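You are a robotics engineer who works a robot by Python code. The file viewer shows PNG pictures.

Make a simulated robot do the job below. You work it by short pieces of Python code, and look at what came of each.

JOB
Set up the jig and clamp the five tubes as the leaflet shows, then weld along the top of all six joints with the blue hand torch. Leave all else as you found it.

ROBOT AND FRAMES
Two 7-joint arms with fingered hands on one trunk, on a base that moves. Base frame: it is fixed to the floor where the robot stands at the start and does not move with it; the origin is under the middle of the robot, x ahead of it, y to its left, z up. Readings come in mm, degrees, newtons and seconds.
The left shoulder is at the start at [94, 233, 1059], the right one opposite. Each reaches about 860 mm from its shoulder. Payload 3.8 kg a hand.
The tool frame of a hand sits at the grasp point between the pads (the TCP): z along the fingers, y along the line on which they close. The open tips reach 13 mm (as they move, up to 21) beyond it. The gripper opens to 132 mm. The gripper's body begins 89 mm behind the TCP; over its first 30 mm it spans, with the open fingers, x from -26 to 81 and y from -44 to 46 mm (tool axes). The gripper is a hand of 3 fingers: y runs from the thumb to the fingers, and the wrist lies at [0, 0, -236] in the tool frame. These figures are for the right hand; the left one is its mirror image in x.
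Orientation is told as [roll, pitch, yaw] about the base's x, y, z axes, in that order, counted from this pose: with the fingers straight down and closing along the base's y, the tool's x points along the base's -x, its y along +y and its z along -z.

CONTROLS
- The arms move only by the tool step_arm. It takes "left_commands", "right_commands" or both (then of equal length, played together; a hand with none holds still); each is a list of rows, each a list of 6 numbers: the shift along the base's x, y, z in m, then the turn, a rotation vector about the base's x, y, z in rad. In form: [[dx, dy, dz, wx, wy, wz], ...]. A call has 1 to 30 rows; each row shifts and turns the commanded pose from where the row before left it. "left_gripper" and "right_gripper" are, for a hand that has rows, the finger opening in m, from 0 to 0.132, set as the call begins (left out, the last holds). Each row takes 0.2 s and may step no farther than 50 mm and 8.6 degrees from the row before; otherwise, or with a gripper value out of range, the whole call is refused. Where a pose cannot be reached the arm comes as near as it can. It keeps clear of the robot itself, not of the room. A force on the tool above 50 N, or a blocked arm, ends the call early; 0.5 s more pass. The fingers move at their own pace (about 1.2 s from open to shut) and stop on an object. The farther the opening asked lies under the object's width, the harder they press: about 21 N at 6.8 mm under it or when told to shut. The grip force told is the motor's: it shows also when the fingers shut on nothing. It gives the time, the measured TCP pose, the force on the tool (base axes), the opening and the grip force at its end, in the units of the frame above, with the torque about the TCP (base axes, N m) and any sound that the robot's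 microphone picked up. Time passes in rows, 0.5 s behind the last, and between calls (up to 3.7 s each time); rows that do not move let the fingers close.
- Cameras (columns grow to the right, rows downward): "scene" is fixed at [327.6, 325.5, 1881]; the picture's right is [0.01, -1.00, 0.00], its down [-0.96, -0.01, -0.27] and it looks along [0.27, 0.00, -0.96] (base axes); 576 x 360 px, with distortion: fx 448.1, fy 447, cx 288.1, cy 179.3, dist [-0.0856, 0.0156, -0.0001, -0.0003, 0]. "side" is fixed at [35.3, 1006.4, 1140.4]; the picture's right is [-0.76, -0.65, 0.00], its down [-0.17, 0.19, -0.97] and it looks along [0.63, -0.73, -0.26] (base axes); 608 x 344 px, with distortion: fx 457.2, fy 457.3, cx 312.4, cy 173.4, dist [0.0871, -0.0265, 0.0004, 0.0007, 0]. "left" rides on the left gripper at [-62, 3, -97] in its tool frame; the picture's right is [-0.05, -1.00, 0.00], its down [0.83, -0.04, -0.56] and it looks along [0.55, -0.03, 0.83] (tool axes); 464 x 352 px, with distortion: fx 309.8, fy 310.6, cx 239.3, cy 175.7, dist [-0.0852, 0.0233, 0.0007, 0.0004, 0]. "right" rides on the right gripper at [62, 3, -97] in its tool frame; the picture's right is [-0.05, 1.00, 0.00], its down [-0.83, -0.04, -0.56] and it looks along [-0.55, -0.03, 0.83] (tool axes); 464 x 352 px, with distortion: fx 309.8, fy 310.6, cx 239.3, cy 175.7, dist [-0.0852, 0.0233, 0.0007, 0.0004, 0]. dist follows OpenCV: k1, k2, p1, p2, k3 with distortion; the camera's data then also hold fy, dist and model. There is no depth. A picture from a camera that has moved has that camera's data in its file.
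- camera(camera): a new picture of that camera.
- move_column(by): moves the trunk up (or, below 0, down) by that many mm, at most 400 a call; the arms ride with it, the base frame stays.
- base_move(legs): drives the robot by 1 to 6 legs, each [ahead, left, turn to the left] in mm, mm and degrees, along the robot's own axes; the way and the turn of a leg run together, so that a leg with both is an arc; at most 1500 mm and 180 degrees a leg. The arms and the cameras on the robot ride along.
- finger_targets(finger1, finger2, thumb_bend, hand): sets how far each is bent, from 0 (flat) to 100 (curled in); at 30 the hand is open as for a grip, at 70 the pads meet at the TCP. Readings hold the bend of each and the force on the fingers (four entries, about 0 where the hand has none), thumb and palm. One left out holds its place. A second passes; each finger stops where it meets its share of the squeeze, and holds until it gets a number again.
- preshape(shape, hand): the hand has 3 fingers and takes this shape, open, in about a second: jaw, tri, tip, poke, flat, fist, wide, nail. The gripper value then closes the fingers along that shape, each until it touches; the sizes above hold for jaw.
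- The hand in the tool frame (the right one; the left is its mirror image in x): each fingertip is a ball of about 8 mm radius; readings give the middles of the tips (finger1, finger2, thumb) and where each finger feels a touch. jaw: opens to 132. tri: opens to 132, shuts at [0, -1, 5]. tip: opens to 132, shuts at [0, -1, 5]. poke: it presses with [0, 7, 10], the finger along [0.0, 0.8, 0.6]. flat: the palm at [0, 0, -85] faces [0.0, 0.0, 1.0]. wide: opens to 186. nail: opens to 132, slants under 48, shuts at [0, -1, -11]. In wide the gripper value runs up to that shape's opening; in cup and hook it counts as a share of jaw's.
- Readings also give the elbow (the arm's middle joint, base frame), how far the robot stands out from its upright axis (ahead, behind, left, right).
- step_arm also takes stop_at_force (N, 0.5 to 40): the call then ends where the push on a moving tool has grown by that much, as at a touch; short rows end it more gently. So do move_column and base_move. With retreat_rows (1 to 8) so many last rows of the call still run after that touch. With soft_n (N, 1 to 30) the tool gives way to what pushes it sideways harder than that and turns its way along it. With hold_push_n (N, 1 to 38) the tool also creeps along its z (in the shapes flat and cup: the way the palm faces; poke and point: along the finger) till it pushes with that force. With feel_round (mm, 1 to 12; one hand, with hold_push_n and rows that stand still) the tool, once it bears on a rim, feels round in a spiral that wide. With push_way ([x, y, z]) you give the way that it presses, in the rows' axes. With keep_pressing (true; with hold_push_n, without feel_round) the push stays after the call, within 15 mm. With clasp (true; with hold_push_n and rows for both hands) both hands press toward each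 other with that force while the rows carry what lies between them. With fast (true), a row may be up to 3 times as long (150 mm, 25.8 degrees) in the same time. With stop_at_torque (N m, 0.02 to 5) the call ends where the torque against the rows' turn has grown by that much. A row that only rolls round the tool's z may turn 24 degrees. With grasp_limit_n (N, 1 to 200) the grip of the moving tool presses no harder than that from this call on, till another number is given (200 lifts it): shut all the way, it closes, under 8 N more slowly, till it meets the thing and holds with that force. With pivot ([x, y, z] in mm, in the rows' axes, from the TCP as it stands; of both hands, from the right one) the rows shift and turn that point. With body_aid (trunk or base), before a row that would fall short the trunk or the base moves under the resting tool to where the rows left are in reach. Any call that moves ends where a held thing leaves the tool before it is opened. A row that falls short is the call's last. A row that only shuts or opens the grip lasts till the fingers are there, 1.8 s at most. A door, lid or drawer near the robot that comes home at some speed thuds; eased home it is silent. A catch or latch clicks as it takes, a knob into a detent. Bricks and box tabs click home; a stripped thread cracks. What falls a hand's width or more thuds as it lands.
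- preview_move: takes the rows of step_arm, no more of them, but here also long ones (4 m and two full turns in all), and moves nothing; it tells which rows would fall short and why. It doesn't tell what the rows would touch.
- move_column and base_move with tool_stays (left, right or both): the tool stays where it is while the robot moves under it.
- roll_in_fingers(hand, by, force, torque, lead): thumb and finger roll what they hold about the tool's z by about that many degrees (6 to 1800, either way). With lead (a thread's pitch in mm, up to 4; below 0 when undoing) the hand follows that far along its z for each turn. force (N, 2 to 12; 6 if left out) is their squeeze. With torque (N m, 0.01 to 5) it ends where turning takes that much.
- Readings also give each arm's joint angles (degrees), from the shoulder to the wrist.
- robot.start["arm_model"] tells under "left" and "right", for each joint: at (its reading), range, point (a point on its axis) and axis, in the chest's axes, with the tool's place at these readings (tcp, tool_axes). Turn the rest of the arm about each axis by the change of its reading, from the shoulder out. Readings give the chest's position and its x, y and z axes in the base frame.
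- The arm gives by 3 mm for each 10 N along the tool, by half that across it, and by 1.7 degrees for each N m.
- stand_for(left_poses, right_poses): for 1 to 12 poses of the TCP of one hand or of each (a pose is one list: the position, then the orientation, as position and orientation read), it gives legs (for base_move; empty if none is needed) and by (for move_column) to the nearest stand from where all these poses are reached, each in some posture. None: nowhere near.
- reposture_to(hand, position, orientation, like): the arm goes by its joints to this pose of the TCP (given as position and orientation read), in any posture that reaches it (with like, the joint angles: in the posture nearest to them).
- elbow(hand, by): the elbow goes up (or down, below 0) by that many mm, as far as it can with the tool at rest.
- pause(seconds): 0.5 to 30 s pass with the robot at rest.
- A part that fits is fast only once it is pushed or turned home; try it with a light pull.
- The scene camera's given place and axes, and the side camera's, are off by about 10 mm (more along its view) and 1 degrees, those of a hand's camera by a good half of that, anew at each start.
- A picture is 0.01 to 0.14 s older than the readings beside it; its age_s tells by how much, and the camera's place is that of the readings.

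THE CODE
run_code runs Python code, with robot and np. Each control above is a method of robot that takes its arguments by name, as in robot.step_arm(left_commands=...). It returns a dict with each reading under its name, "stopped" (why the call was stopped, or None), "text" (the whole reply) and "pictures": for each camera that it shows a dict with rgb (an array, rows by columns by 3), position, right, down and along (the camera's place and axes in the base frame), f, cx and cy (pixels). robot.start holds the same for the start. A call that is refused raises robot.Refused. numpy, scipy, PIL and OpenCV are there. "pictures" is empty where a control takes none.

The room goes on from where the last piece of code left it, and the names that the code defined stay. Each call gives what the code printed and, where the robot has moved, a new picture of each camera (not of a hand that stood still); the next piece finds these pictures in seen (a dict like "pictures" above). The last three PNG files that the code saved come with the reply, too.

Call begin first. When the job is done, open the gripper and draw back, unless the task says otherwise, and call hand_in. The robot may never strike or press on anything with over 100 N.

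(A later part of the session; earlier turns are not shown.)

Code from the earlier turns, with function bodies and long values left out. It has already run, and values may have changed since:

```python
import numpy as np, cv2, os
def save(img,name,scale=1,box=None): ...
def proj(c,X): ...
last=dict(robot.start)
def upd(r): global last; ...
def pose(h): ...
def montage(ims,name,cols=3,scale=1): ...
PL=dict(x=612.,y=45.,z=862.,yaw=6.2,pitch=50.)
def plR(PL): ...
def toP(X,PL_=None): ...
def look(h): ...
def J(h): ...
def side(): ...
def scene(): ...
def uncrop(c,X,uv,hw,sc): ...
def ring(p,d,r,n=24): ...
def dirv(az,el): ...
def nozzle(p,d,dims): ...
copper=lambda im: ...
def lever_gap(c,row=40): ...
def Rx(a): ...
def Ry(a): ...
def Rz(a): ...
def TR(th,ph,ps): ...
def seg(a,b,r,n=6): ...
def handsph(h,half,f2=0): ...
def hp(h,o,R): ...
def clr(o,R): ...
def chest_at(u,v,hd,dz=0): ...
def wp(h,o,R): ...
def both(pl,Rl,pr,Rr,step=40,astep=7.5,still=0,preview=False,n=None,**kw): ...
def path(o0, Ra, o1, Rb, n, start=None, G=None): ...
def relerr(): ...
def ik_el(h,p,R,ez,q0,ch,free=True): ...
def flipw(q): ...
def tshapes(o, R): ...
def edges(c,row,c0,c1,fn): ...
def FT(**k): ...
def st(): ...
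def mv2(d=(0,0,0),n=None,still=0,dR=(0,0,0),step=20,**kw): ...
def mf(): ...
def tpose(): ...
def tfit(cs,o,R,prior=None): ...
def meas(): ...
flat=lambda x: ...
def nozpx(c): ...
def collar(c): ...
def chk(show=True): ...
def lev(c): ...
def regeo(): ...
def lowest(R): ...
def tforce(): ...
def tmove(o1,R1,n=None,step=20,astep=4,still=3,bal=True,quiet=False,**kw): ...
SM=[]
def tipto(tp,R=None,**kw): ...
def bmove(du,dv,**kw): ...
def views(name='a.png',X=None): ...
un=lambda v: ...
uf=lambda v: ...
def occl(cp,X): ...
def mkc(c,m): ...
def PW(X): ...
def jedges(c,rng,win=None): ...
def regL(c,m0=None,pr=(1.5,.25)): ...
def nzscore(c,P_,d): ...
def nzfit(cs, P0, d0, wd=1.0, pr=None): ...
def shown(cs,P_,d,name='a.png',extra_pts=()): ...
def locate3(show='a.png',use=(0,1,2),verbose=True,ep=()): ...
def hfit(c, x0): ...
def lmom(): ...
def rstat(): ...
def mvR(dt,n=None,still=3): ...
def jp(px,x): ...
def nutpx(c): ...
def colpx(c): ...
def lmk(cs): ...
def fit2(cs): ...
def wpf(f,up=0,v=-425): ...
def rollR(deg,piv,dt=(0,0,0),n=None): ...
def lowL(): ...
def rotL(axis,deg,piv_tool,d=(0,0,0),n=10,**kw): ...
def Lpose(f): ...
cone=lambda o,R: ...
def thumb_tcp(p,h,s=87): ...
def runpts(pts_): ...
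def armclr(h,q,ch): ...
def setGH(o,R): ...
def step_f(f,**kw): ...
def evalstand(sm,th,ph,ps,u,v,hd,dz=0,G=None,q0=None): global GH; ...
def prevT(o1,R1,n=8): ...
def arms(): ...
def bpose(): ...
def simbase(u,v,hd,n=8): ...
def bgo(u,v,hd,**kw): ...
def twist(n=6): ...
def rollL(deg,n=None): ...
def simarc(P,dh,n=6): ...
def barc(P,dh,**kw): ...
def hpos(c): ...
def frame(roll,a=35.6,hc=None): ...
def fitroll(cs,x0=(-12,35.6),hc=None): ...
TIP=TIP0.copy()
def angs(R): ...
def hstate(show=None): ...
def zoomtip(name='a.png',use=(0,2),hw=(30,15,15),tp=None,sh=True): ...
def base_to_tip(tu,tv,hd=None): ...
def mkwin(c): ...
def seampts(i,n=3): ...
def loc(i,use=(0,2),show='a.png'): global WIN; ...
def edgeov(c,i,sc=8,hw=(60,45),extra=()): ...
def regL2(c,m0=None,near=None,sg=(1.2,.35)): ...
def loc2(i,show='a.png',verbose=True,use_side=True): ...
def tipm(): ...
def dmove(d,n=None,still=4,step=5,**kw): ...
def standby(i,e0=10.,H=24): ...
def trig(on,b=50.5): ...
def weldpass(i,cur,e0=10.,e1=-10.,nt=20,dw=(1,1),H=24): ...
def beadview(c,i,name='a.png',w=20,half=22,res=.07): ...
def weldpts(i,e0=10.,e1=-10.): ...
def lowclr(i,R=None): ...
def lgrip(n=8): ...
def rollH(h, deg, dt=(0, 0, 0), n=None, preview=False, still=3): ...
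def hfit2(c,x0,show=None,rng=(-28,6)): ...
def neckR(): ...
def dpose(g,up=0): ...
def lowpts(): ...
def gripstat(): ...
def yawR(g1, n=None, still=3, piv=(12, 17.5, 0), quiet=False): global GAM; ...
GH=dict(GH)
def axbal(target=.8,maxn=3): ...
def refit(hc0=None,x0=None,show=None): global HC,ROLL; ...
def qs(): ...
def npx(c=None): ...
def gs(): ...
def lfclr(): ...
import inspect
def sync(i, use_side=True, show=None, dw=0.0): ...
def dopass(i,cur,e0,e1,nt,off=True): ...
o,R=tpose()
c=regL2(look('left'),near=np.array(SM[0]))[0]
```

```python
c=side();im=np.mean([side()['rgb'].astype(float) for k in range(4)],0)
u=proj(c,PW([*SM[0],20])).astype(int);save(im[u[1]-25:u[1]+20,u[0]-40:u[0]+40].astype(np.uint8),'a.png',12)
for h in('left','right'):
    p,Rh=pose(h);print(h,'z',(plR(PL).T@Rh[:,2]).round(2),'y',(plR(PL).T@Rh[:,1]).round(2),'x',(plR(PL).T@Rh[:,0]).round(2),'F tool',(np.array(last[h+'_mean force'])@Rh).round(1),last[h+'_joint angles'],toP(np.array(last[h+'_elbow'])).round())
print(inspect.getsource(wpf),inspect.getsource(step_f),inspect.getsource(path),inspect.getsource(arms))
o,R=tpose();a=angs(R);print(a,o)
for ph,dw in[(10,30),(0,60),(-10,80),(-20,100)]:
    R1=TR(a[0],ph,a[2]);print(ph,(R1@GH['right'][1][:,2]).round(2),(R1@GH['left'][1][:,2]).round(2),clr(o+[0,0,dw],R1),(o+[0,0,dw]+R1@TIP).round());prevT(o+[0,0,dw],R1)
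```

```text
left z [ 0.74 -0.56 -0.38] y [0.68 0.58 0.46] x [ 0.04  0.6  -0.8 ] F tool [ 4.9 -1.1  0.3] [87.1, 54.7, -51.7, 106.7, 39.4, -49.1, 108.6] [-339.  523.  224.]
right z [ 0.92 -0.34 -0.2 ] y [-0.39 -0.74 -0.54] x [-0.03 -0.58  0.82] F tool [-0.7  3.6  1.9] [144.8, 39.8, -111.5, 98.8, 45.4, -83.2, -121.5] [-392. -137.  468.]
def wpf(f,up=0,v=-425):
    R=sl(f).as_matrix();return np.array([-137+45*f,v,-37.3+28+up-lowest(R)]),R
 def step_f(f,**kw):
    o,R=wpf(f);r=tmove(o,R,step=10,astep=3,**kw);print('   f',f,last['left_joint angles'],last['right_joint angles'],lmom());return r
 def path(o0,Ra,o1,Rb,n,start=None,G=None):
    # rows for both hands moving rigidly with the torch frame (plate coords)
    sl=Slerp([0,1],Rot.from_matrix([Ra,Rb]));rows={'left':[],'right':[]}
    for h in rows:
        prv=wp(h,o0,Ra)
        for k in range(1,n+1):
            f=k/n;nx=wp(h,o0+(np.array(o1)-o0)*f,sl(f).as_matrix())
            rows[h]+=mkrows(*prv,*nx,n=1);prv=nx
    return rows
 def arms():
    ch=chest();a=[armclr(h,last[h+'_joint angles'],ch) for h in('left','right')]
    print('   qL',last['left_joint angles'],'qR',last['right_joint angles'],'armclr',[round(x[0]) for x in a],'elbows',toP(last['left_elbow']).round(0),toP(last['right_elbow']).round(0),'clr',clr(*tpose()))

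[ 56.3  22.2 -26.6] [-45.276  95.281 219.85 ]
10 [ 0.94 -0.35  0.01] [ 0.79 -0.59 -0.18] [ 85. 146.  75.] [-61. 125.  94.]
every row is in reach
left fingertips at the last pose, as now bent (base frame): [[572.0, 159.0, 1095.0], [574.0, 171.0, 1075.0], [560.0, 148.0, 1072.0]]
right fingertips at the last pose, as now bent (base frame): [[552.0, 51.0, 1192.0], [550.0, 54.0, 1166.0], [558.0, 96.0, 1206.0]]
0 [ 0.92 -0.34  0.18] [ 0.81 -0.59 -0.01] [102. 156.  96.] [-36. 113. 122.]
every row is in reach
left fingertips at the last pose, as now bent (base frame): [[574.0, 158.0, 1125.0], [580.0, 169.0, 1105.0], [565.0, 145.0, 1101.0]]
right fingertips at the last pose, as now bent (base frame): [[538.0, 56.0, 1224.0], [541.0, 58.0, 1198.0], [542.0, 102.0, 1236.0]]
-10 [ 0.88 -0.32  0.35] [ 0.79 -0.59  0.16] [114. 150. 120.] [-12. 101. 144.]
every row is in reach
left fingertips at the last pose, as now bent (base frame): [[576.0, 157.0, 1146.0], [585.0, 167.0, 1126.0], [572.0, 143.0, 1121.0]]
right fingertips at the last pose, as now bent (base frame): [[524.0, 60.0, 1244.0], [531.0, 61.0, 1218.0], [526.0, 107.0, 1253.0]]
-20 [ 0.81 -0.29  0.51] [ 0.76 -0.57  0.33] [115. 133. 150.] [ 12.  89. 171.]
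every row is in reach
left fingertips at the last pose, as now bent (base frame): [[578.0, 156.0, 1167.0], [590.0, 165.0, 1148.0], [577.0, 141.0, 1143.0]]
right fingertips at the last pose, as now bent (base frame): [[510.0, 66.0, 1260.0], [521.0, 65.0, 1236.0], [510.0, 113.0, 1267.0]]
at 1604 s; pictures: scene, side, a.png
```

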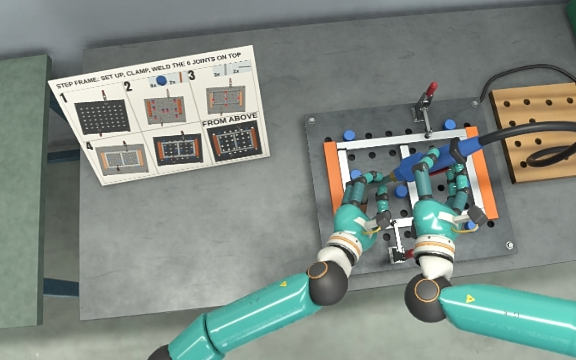

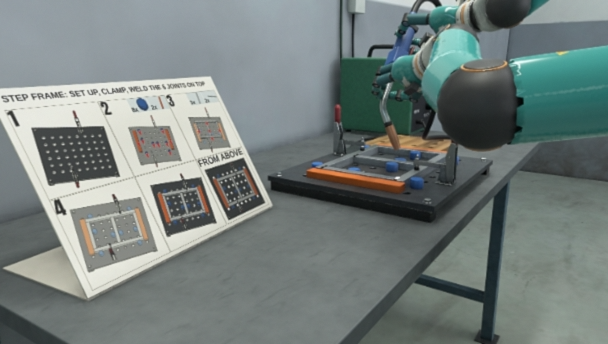

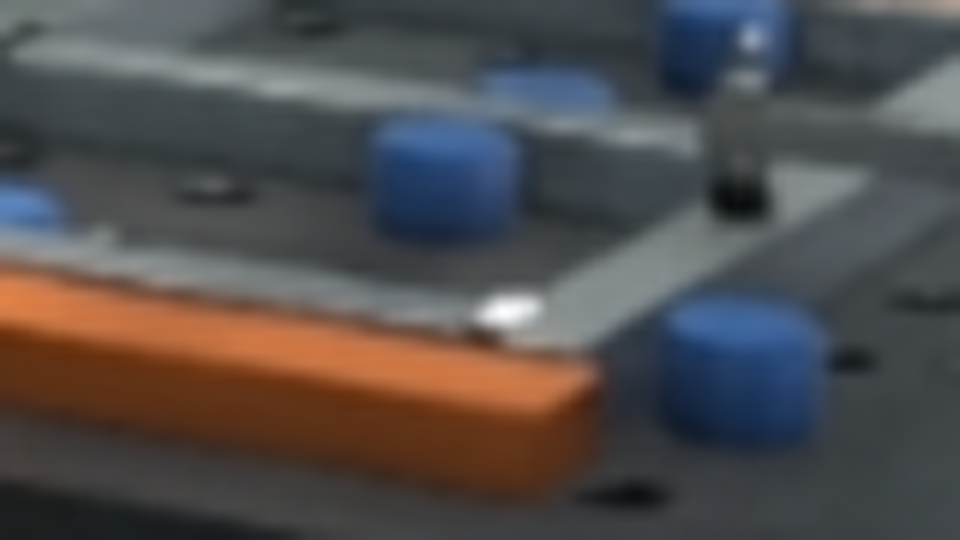

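```python
def avg(fn,n=6):
    cs=[fn() for k in range(n)];c=dict(cs[0]);c['rgb']=np.mean([x['rgb'].astype(float) for x in cs],0).round().astype(np.uint8);return c
def crops(c,idx,hw=12,sc=14):
    out=[]
    for i in idx:
        u=proj(c,PW([*SM[i],20])).round().astype(int);H,Wd=c['rgb'].shape[:2];u=np.clip(u,hw,[Wd-hw,H-hw])
        out.append(cv2.resize(c['rgb'][u[1]-hw:u[1]+hw,u[0]-hw:u[0]+hw],None,fx=sc,fy=sc,interpolation=cv2.INTER_CUBIC))
    return out
cd=avg(side);cs_=avg(scene)
montage(crops(cd,[3,4,0])+crops(cs_,[3,4,0]),'a.png',3)
cl=avg(lambda:look('left'));save(cl['rgb'][270:352,310:410],'b.png',9)
print(cl['rgb'][330:345:2,352:368:2].max(2))
```

```text
[[237 250 252 251 252 252 248 216]
 [247 251 252 251 251 251 250 228]
 [250 252 252 252 252 251 251 245]
 [252 252 252 251 252 252 252 249]
 [252 252 252 251 252 251 252 249]
 [252 252 252 252 251 252 252 250]
 [252 252 252 252 252 251 252 249]
 [252 252 251 252 252 252 251 248]]
at 1604 s; pictures: a.png, b.png
```

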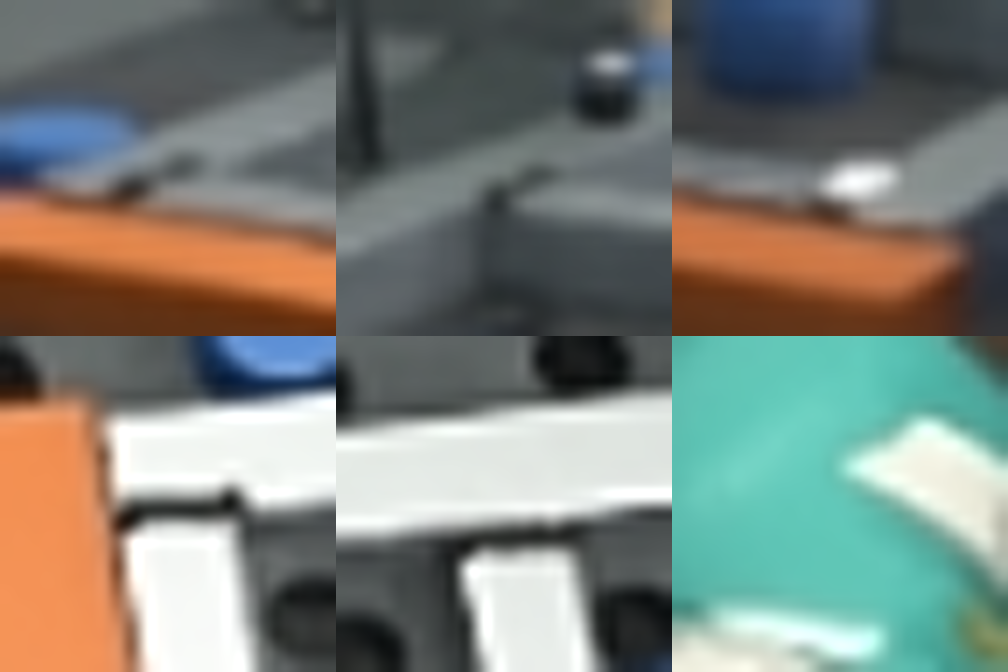

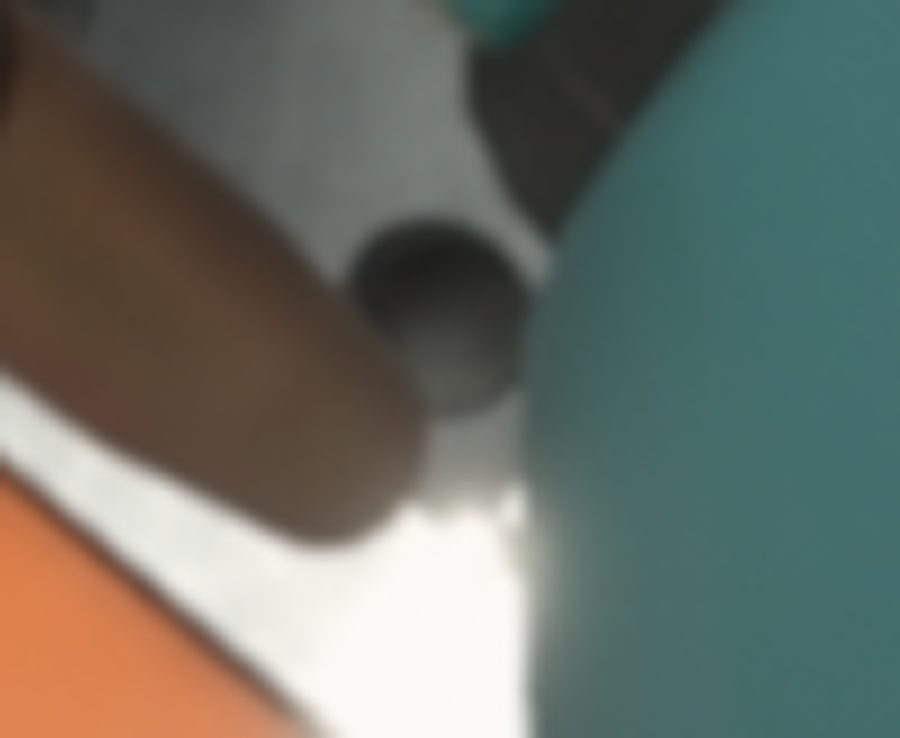

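```python
def hsz(n=3):
    C=np.mean([collar(look('right')) for k in range(n)],0);return C.round(1),round(C[1]-C[0],1)
o,R=tpose();a0=angs(R);oS=o.copy();print(hsz())
ims=[]
for ph,dw in[(11,25),(0,50)]:
    tmove(oS+[0,0,dw],TR(a0[0],ph,a0[2]),step=5,astep=2)
    c=look('left');ims.append(c['rgb']);print(npx(c),hsz(),(np.array(last['right_mean force'])@pose('right')[1]).round(1))
save(np.hstack(ims),'a.png',1.5);arms();twist(3)
montage(crops(avg(side),[3,4,0])+crops(avg(scene),[3,4,0]),'b.png',3)
```

```text
(array([ 60.4, 104.8, 211.2, 285.8, 208.3, 293.9]), np.float64(44.4))
o [-44.7  95.7 244.2] tip [-63.1 126.7  88.8] rel [-0.4  1.1 -2. ] FL [ 5.8  0.5 -0.1] FR [ 0.   4.  -1.7] sum [ 0.1 -0.6 -7.5] None  [10.3, 2.3, 0.0, 0.0, 8.1] [8.6, 10.4, 0.0, 0.0, 20.3]
[344.9 321. ] (array([ 59.4, 103.8, 212.8, 287.6, 208.3, 293.9]), np.float64(44.4)) [-0.3  4.2  0.9]
o [-45.3  95.  270.2] tip [-36.2 113.3 112. ] rel [-2.6  2.  -1.2] FL [5.6 0.4 0.5] FR [ 0.6  5.1 -0.5] sum [-0.4 -1.1 -8.2] None  [10.4, 2.2, 0.0, 0.0, 7.4] [9.1, 10.5, 0.0, 0.0, 20.3]
[344.7 320.8] (array([ 59.9, 104.6, 213. , 288.1, 208. , 293.5]), np.float64(44.7)) [-0.8  5.1 -0.5]
   qL [76.2, 49.2, -43.0, 108.0, 9.0, -38.4, 116.3] qR [148.6, 35.0, -117.8, 104.9, 30.7, -98.1, -113.5] armclr [129, 142] elbows [-354.  517.  158.] [-396. -107.  476.] clr [ 95. 146.  90.]
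twist L,R [ 0.089 -0.001] sum 0.088 +- 0.019
at 1610 s; pictures: scene, right, left, side, a.png, b.png
```

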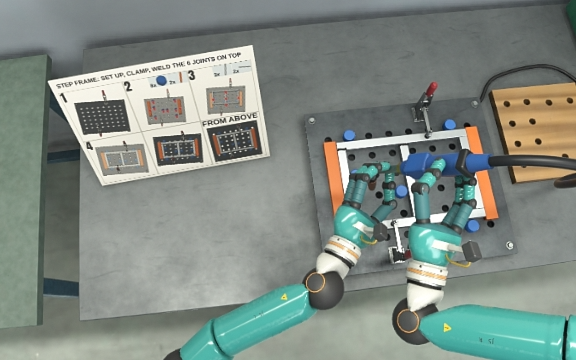

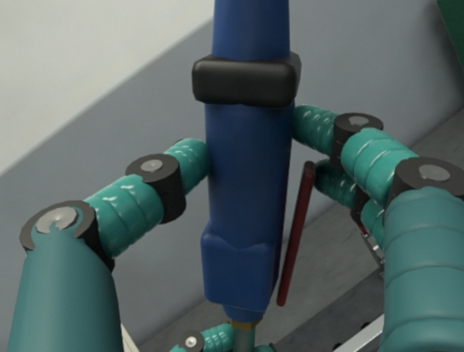

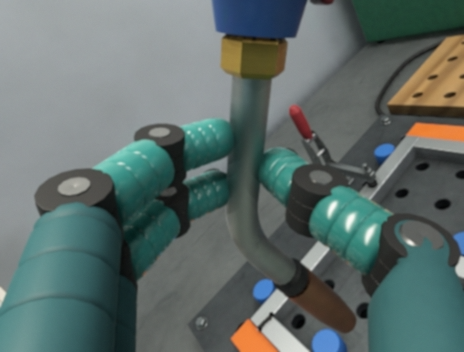

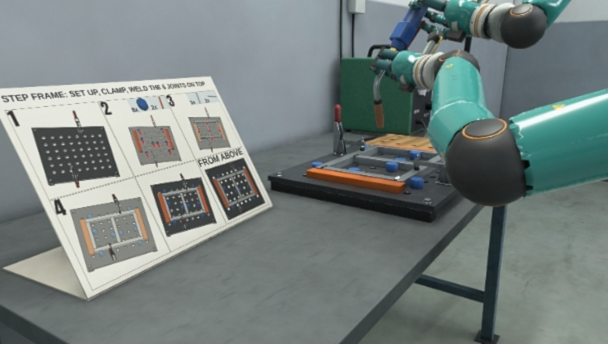

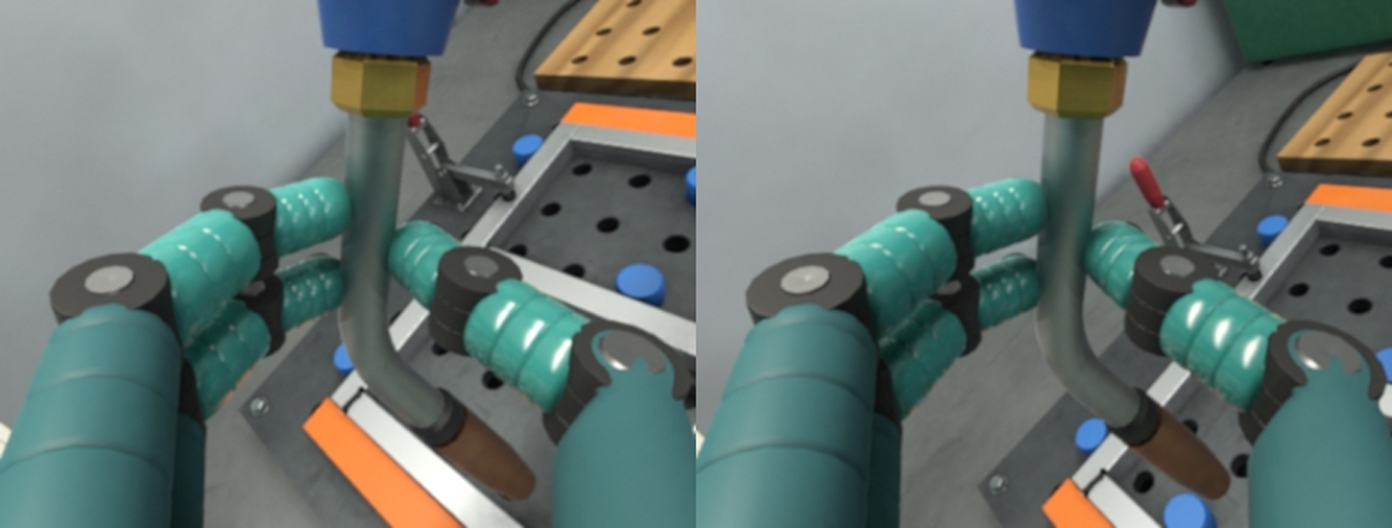

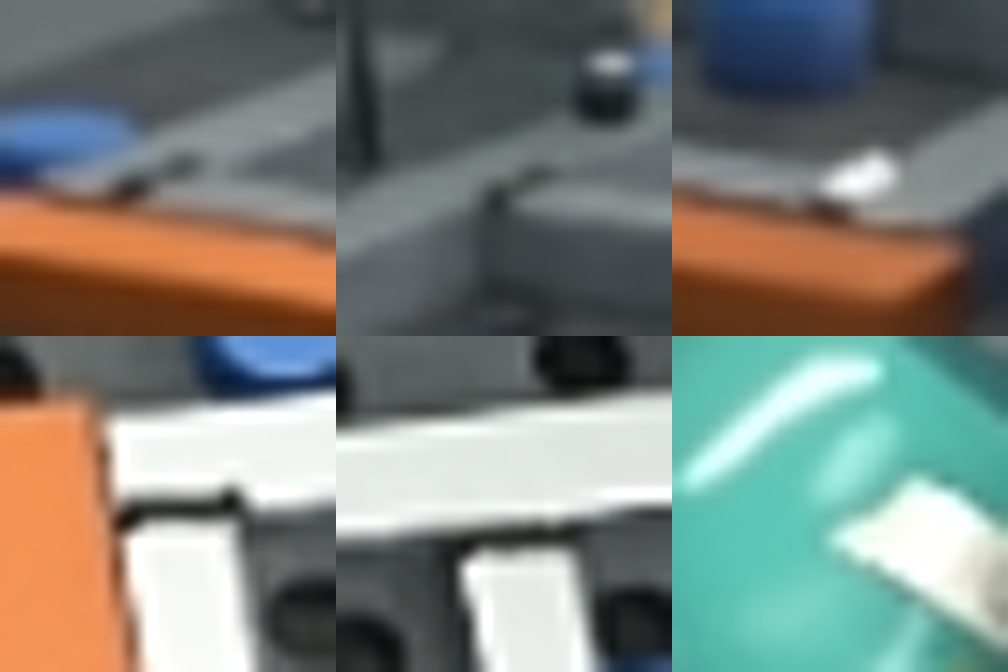

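```python
def fR(): return (np.array(last['right_mean force'])@pose('right')[1]).round(1)
def gstat(): print('   npx',npx(),'hsz',hsz(),'FRtool',fR(),'bend',last['right_bend'],'touchL',np.round(np.array(last['left_touch'])[:,2],1))
tmove(oS+[0,0,80],TR(a0[0],-12,a0[2]),step=5,astep=2);gstat();arms()
yawR(-9,n=4);gstat()
yawR(-2.5,n=4);gstat()
```

```text
o [-45.3  95.  300.8] tip [ -7.4  97.6 145.8] rel [-0.6  2.   2. ] FL [ 4.9 -0.4  0.6] FR [1.2 5.5 0.3] sum [ 0.5 -1.1 -8. ] None  [10.7, 2.4, 0.0, 0.0, 7.4] [9.1, 10.9, 0.0, 0.1, 20.2]
   npx [342.5 320.2] hsz (array([ 60.1, 104.9, 213.8, 289.3, 206.9, 292.7]), np.float64(44.8)) FRtool [-1.3  5.3 -1.4] bend [59.0, 53.0, 62.0] touchL [5.5 5.3 3.1]
   qL [70.2, 41.8, -35.7, 104.6, -6.6, -30.0, 117.7] qR [150.2, 31.3, -122.9, 105.7, 23.9, -105.1, -110.8] armclr [121, 136] elbows [-361.  495.  121.] [-399.  -87.  481.] clr [113. 146. 123.]
yaw -9 click False None  ffR [11.2, 0.1, 0.0, 0.1, 5.7]
FL [ 4.7 -0.9  0.4] FR [1.5 6.  0.2] ML(tool) [ 0.08  0.01 -0.01] ff [11.2, 0.1, 0.0, 0.1, 5.7] [10.0, 10.6, 0.0, 0.0, 20.8] gapL 9.6 touch [[11.8, 18.8, 8.3], None, [-0.4, -18.3, 6.3]]
   npx [347.1 330.9] hsz (array([ 53.7,  97. , 221.4, 297. , 197.9, 288.7]), np.float64(43.3)) FRtool [-2.2  5.6 -1.5] bend [60.0, 51.0, 62.0] touchL [4.1 4.8 3.5]
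yaw -2.5 click False None  ffR [11.5, 2.2, 0.0, 0.1, 6.7]
FL [ 4.3 -1.7  1.7] FR [ 1.5  7.  -0.4] ML(tool) [0.05 0.03 0.02] ff [11.5, 2.2, 0.0, 0.1, 6.7] [10.1, 11.0, 0.0, 0.0, 20.1] gapL 10.0 touch [[12.2, 21.4, 8.5], [-10.8, 30.6, 7.2], [-0.9, -14.7, 4.1]]
   npx [352.  318.2] hsz (array([ 56.1, 100.7, 217.3, 292.7, 202.9, 290.4]), np.float64(44.6)) FRtool [-1.7  6.9 -1. ] bend [59.0, 53.0, 62.0] touchL [4.8 4.9 4.2]
at 1615 s; pictures: scene, right, left, side
```

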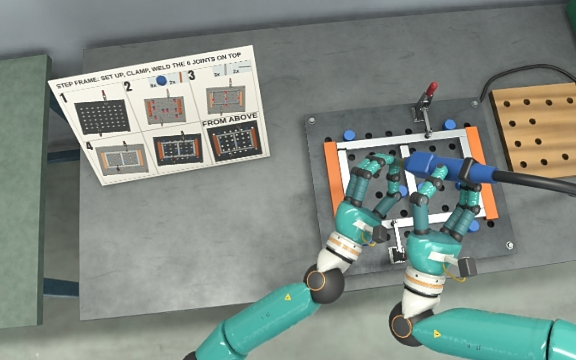

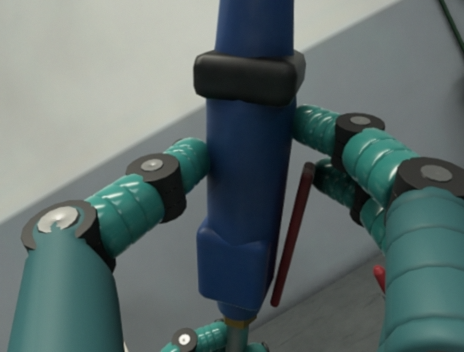

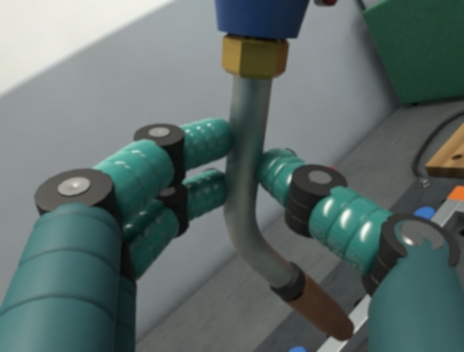

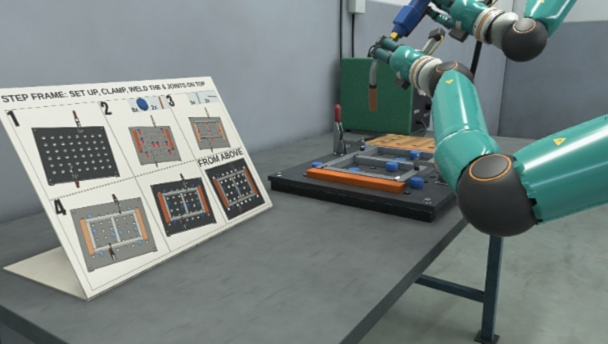

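```python
upd(robot.pause(seconds=1));st();gstat();refit(show='a.png');twist(4);lgrip(4);print(relerr())
```

```text
t 1615.7 bend [59.0, 53.0, 62.0] ff [11.6, 2.3, 0.0, 0.0, 6.7, 0.0] tips [[11.1, 26.4, 7.2], [-11.8, 35.8, 5.1], [0.3, -21.2, 5.0]] 
   FR [-0.2, -5.2, -5.4] [0.12, 0.02, -0.08] FL [0.7, 4.1, -3.3] [0.02, 0.0, 0.03] gapL 10.0 21.1 [10.2, 10.9, 0.1, 0.0, 20.1, 0.0]
   npx [352.1 310.6] hsz (array([ 56.1, 100.6, 217.4, 292.7, 203. , 290.4]), np.float64(44.6)) FRtool [-2.2  6.8 -1.2] bend [59.0, 53.0, 62.0] touchL [4.4 5.3 4. ]
handle [ 1.  18.4] 0.18 roll,a [-10.   31.5] 0.49 angs [ 56.2 -10.1 -23.1] tip [ -7.9 103.7 142.8] collar [ 56.1 100.6] neck [-139.3  -10.5   -2.4]
twist L,R [ 0.039 -0.031] sum 0.008 +- 0.012
touch [[-11.0, 6.8, 4.9], [11.0, 7.3, 5.0], [-0.1, -6.5, 4.2]] z 4.58 M [0.051 0.039 0.031] tips [[-12.0, 13.0, 5.4], [11.4, 13.2, 5.0], [-0.5, -12.3, 3.7]] 9.8
(array([ 0. , -0.1,  0.1]), array([ 0.,  0., -0.]))
at 1620 s; pictures: scene, side, a.png
```

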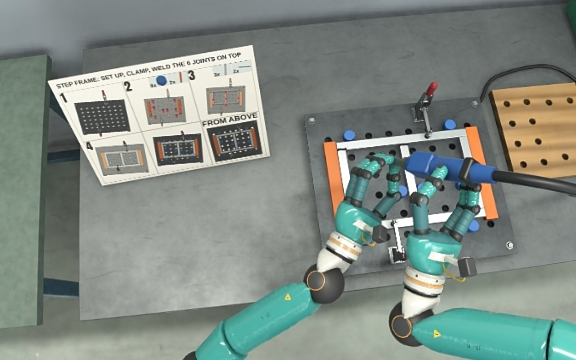

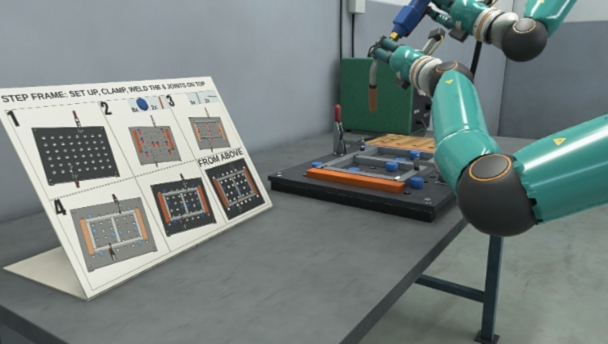

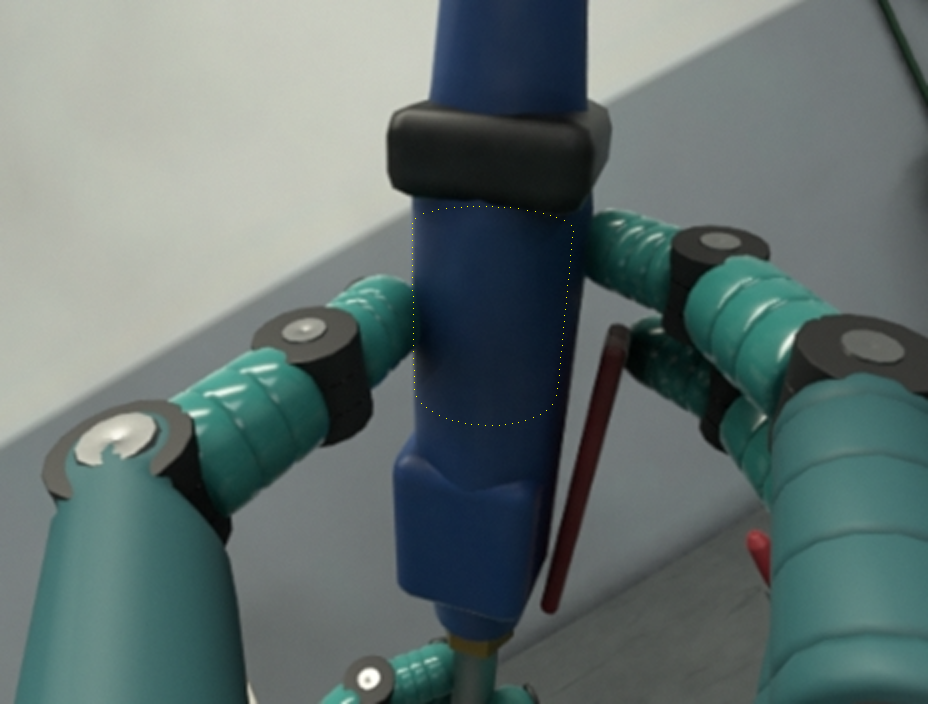

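```python
HC=np.array([2.6,5.]);x,e,n=fitroll([look('left')],(-10,35));ROLL=x;o,R=frame(*x);setGH(o,R);print(x,e,angs(R),tipm(),npx())
import linecache
ks=sorted([k for k in linecache.cache if k.startswith('code')],key=lambda k:int(k[4:]));print(ks[0],ks[-1],len(ks))
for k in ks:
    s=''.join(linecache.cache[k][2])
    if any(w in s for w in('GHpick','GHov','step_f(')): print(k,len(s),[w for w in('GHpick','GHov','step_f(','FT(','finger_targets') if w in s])
```

```text
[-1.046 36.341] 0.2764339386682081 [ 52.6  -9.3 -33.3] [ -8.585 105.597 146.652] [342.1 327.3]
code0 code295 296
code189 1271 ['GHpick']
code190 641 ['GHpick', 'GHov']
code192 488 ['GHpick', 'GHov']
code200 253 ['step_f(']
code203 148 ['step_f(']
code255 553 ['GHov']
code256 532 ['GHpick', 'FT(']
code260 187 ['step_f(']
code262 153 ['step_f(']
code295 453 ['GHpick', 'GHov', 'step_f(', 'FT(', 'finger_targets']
at 1620 s; pictures: none, as the robot has not moved
```

```python
o,R=tpose();print(o,angs(R))
for ph,w in((5,290),(22,275)):
    tmove([o[0],o[1],w],TR(54,ph,-29),step=5,astep=1.5);gstat()
axbal();cl,cr=chk();arms()
x,e,n=fitroll([cl],(-6,35.5));print(x,e,n,hfit2(cr,HC,'b.png',rng=(-28,12)))
```

```text
[-46.186  94.288 301.265] [ 52.6  -9.3 -33.3]
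o [-45.7  94.  291. ] tip [-44.3 123.7 134.3] rel [-1.9 -2.1 -3.7] FL [ 4.8 -1.1  1.4] FR [ 1.2  6.4 -2.6] sum [ 0.2 -0.9 -8. ] None  [10.8, 2.5, 0.0, 0.0, 6.6] [9.4, 9.8, 0.0, 0.0, 18.6]
   npx [344.2 328.2] hsz (array([ 56.3, 100.5, 217.1, 291.9, 205.2, 291.3]), np.float64(44.2)) FRtool [-1.9  6.8  0.4] bend [59.0, 53.0, 62.0] touchL [4.6 5.9 3.5]
o [-47.6  95.6 274.1] tip [-86.5 147.2 128.2] rel [-1.8 -3.5 -0.8] FL [ 4.3 -1.1  0.9] FR [ 1.2  5.7 -3.7] sum [-0.3 -0.4 -7.7] None heard: click [10.1, 2.4, 0.1, 0.0, 5.9] [9.7, 9.4, 0.0, 0.0, 18.3]
   npx [346.  325.2] hsz (array([ 57. , 100.8, 216.2, 290.7, 206.2, 291.8]), np.float64(43.8)) FRtool [-1.9  6.5  1.6] bend [58.0, 53.0, 62.0] touchL [5.2 5.8 4.3]
FL [ 4.3 -1.1  0.9] FR [ 1.2  5.7 -3.7] ML(tool) [ 0.03  0.01 -0.05] ff [10.1, 2.4, 0.1, 0.0, 5.9] [9.7, 9.4, 0.0, 0.0, 18.3] gapL 9.3 touch [[12.7, 21.0, 8.2], [-11.6, 28.8, 7.1], [-0.7, -13.9, 5.0]]
nozzle [ 308.6  316.6 4340. ] handle [ 57.  100.8 216.2 290.7 206.2 291.8] touchR [[12.7, 21.0, 8.2], [-11.6, 28.8, 7.1], [-0.7, -13.9, 5.0]] touchL [[-12.1, 7.2, 5.2], [10.9, 7.5, 5.8], [-0.5, -6.8, 4.3]]
   qL [89.1, 51.8, -45.3, 108.5, 37.0, -59.3, 107.8] qR [149.9, 43.9, -112.1, 101.2, 44.3, -79.1, -123.4] armclr [165, 186] elbows [-330.  508.  227.] [-415. -149.  491.] clr [105. 173. 102.]
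[-0.995 39.147] 0.4822066094020794 [67] (array([2.587, 9.019]), np.float64(0.3), 66)
at 1626 s; pictures: scene, right, left, side, a.png, b.png
```

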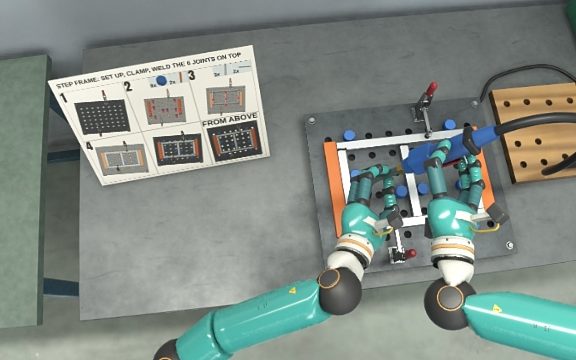

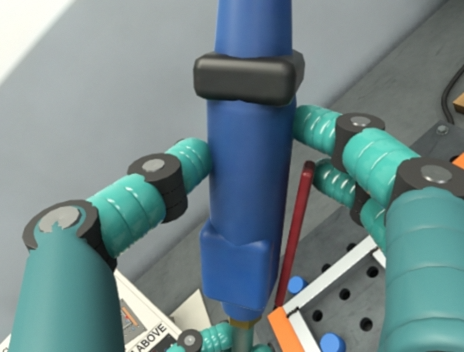

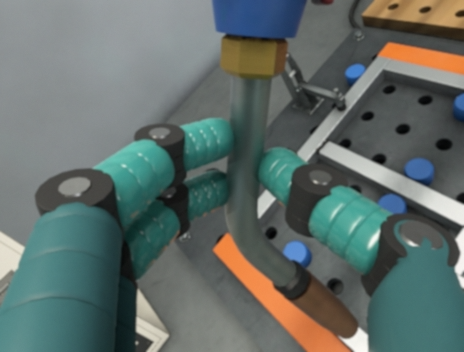

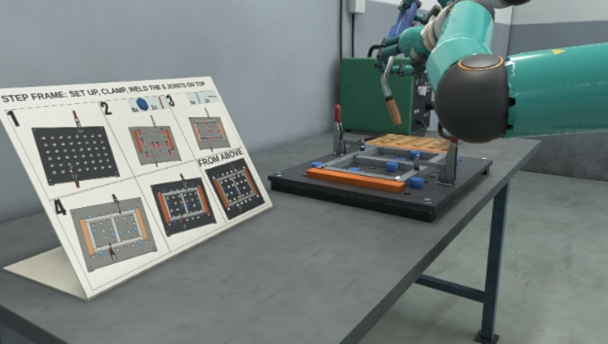

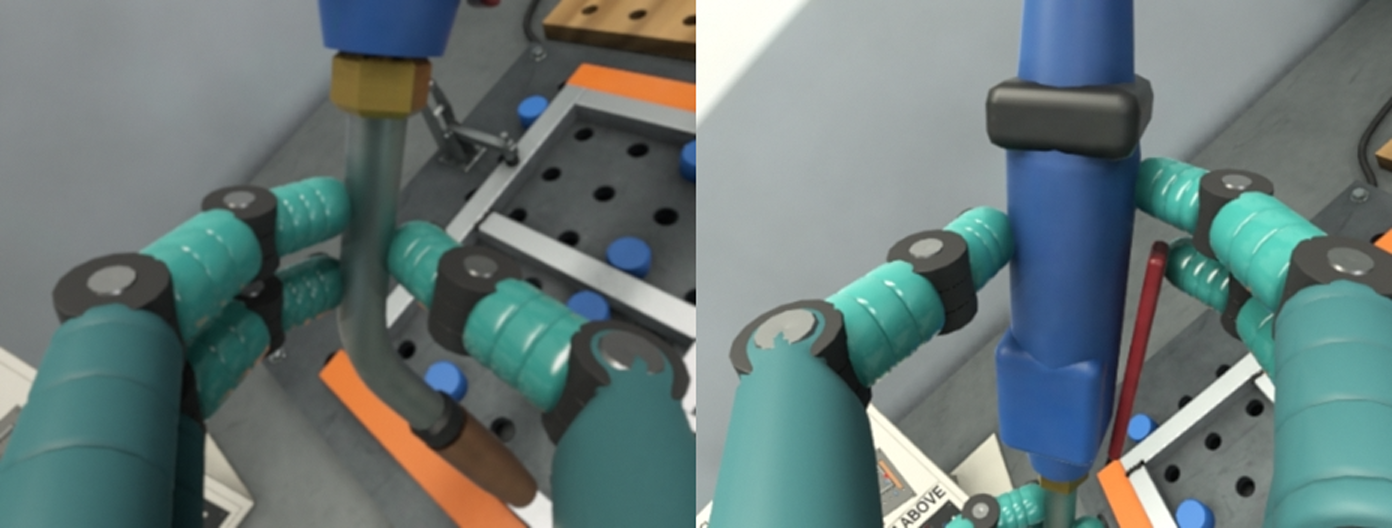

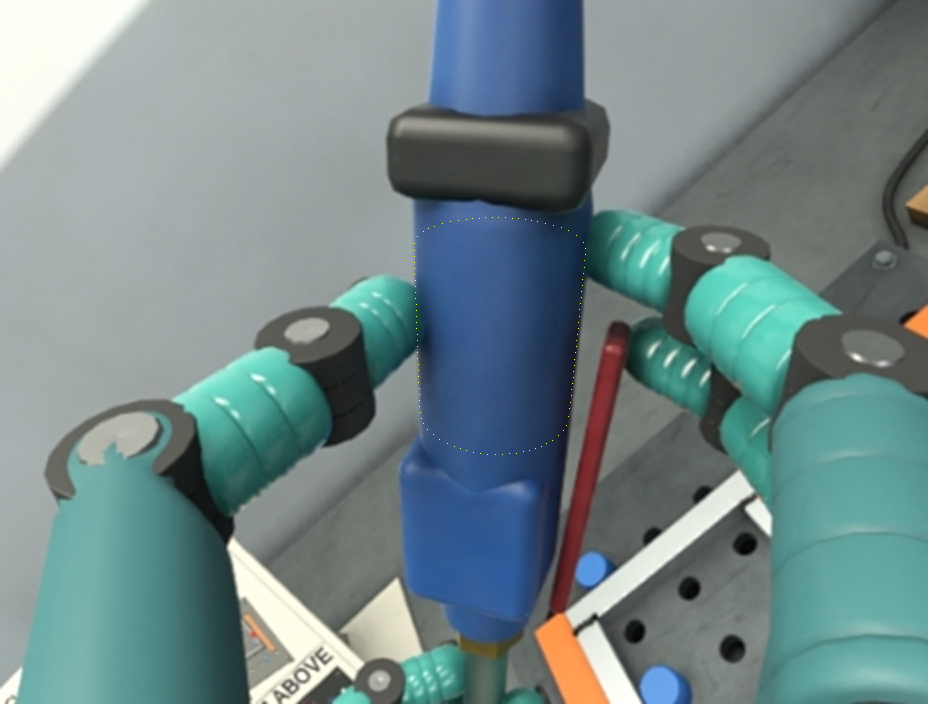

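```python
HC=np.array([2.6,7.]);ROLL=np.array([-2.5,37.5]);o,R=frame(*ROLL);setGH(o,R)
mvR([0,1.5,0],n=2);yawR(-5,n=3);gstat();regeo()
print(simbase(-705,-170,-2),simbase(-700,-480,0.4,n=16))
```

```text
FL [ 4.  -0.8  0.6] FR [ 1.6  5.3 -3.4] ML(tool) [ 0.04  0.04 -0.03] ff [10.2, 2.4, 0.1, 0.0, 6.4] [9.4, 9.4, 0.0, 0.0, 18.4] gapL 9.3 touch [[11.7, 20.8, 8.0], [-10.3, 30.1, 7.0], [-1.3, -13.9, 4.5]]
yaw -5 click False None  ffR [8.1, 0.2, 0.0, 0.1, 2.7]
FL [ 4.9 -0.6  0.2] FR [ 0.9  5.1 -3.6] ML(tool) [ 0.05  0.01 -0.05] ff [8.1, 0.2, 0.0, 0.1, 2.7] [10.1, 9.0, 0.0, 0.0, 19.0] gapL 9.1 touch [[11.4, 18.0, 8.5], [-10.3, 32.3, 5.8], [-1.0, -16.7, 5.9]]
   npx [348.8 327.9] hsz (array([ 56.1, 100.2, 211.8, 285.7, 195. , 291.3]), np.float64(44.1)) FRtool [-1.7  5.8  1.9] bend [60.0, 51.0, 61.0] touchL [4.6 5.3 4.6]
[-104.208    1.346    5.868]
min clr L,R,torch,armL,armR [ 94. 187.  65.  95. 184.] tip end [ -85.5 -143.2  127.4]
min clr L,R,torch,armL,armR [ 94. 187.  65.  95. 184.] tip end [ -82.2 -427.3  127.4]
65.0 65.0
at 1628 s; pictures: scene, side
```

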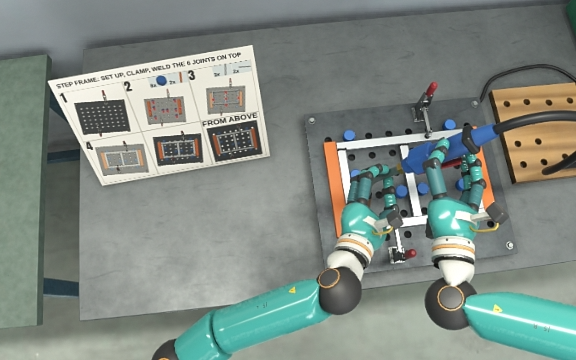

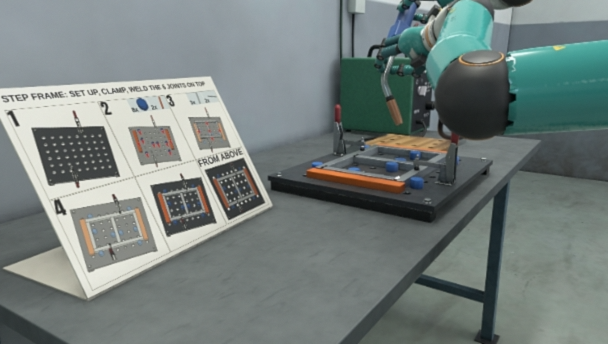

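```python
for k in range(3):
    upd(robot.pause(seconds=.6));rstat()
gstat();cl,cr=chk()
```

```text
FL [ 4.9 -0.7  0.1] FR [ 0.7  5.4 -3.4] ML(tool) [ 0.09  0.03 -0.06] ff [9.3, 1.9, 0.0, 0.0, 5.6] [9.9, 9.2, 0.0, 0.0, 19.0] gapL 9.1 touch [[12.3, 17.4, 7.7], [-10.2, 30.6, 5.9], [-1.3, -17.3, 5.7]]
FL [ 4.8 -0.1  0.1] FR [ 1.1  4.5 -3.2] ML(tool) [ 0.09  0.03 -0.01] ff [10.7, 2.2, 0.0, 0.0, 7.4] [9.3, 9.3, 0.0, 0.0, 19.1] gapL 9.1 touch [[12.2, 19.5, 7.8], [-10.1, 30.1, 7.9], [-0.9, -15.5, 5.3]]
FL [ 4.6 -0.2  0.4] FR [ 0.7  4.6 -3.4] ML(tool) [ 0.07  0.   -0.01] ff [10.7, 2.2, 0.1, 0.0, 7.5] [9.3, 9.4, 0.0, 0.1, 19.1] gapL 9.1 touch [[12.0, 20.6, 7.7], [-9.7, 29.7, 8.1], [-0.6, -14.1, 5.2]]
   npx [346.8 327.7] hsz (array([ 55.8,  98.9, 219.3, 293.5, 199. , 288.4]), np.float64(43.1)) FRtool [-1.4  5.3  1.8] bend [59.0, 53.0, 62.0] touchL [4.2 4.9 4.2]
nozzle [ 309.4  317.2 4391. ] handle [ 55.8  98.9 219.3 293.5 199.  288.4] touchR [[12.0, 20.6, 7.7], [-9.7, 29.7, 8.1], [-0.6, -14.1, 5.2]] touchL [[-12.1, 7.2, 4.2], [11.0, 7.4, 4.9], [0.1, -7.5, 4.2]]
at 1630 s; pictures: scene, side, a.png
```

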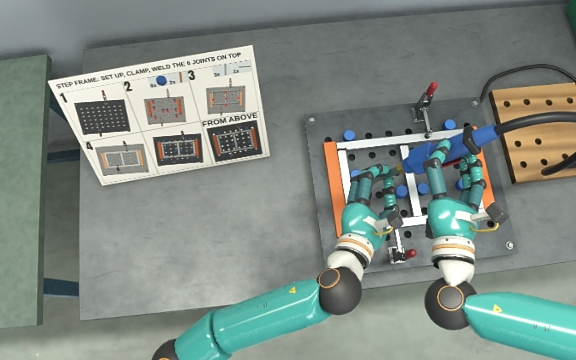

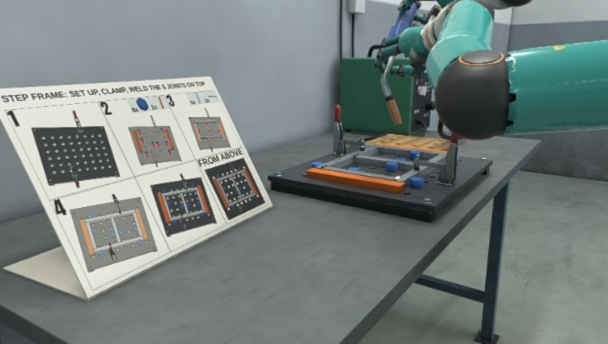

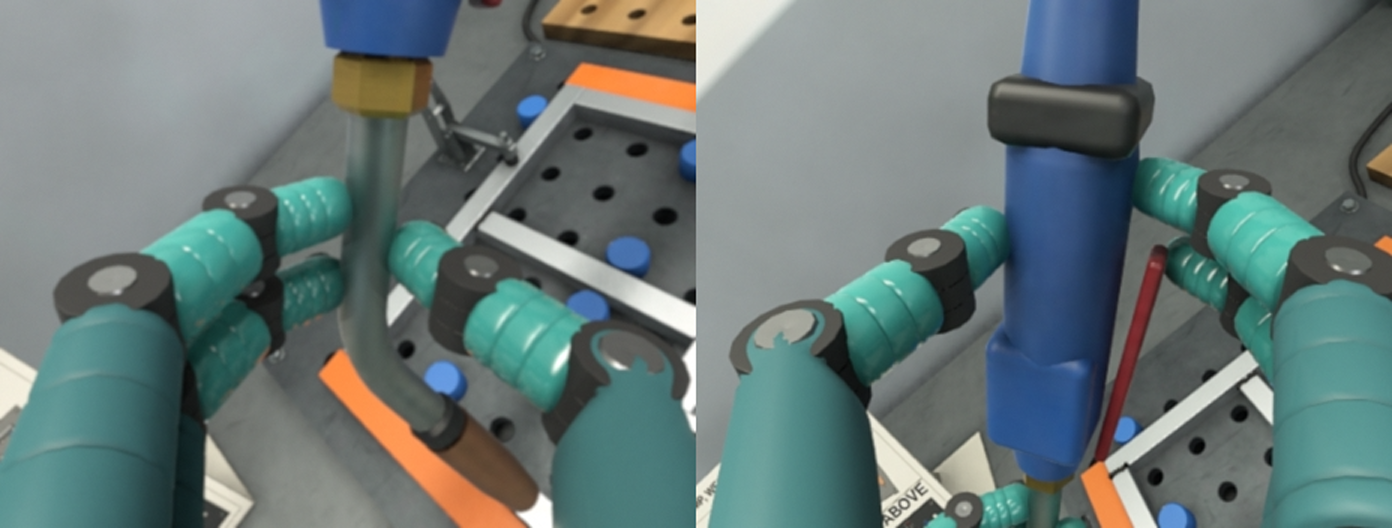

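```python
bgo(-705,-170,-2);gstat()
if last['right_finger forces'][4]>4 and last['left_finger_gap']>8:
    bgo(-700,-480,0.4);gstat()
twist(3);cl,cr=chk();arms()
cs_=avg(scene);montage(crops(cs_,[3,4,0])+crops(avg(side),[3,4,0]),'b.png',3)
```

```text
base [-709.5 -166.1   -1.9] None  tip [ -86.3 -144.1  127.7] FL [ 4.   0.3 -0.1] FR [ 1.1  3.5 -2.1] sum [-0.4 -0.  -6.8] [9.3, 2.2, 0.1, 0.0, 7.4] [9.2, 9.2, 0.0, 0.1, 19.3]
   npx [347.3 328.7] hsz (array([ 56.3,  99.5, 218. , 292.1, 199.3, 288.2]), np.float64(43.2)) FRtool [-1.6  3.8  0.9] bend [59.0, 53.0, 62.0] touchL [4.7 5.1 4.3]
base [-694.7 -472.5    0.3] None  tip [ -78.1 -426.8  127.9] FL [ 3.   0.2 -0.4] FR [ 3.2  4.8 -1.8] sum [-1.2 -0.2 -8.2] [10.1, 2.2, 0.0, 0.0, 7.2] [8.9, 9.7, 0.0, 0.0, 19.3]
   npx [345.9 328.8] hsz (array([ 56.9, 100. , 218.6, 292.8, 199.1, 287.9]), np.float64(43.1)) FRtool [-3.7  4.8  0.1] bend [59.0, 53.0, 62.0] touchL [5.4 4.8 5.5]
twist L,R [0.099 0.054] sum 0.153 +- 0.009
nozzle [ 310.2  303.2 7171. ] handle [ 56.9 100.1 218.6 292.5 199.1 287.8] touchR [[12.4, 20.3, 8.0], [-10.0, 29.5, 8.7], [-1.4, -15.2, 4.5]] touchL [[-11.1, 6.5, 5.4], [11.1, 6.7, 4.7], [-0.6, -7.2, 4.6]]
   qL [89.7, 52.5, -46.3, 108.4, 37.3, -58.7, 108.4] qR [150.2, 44.0, -112.5, 101.6, 44.5, -79.1, -124.9] armclr [174, 548] elbows [-348.  -82.  230.] [-378. -747.  492.] clr [384. 523. 395.]
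at 1641 s; pictures: scene, right, left, side, a.png, b.png
```

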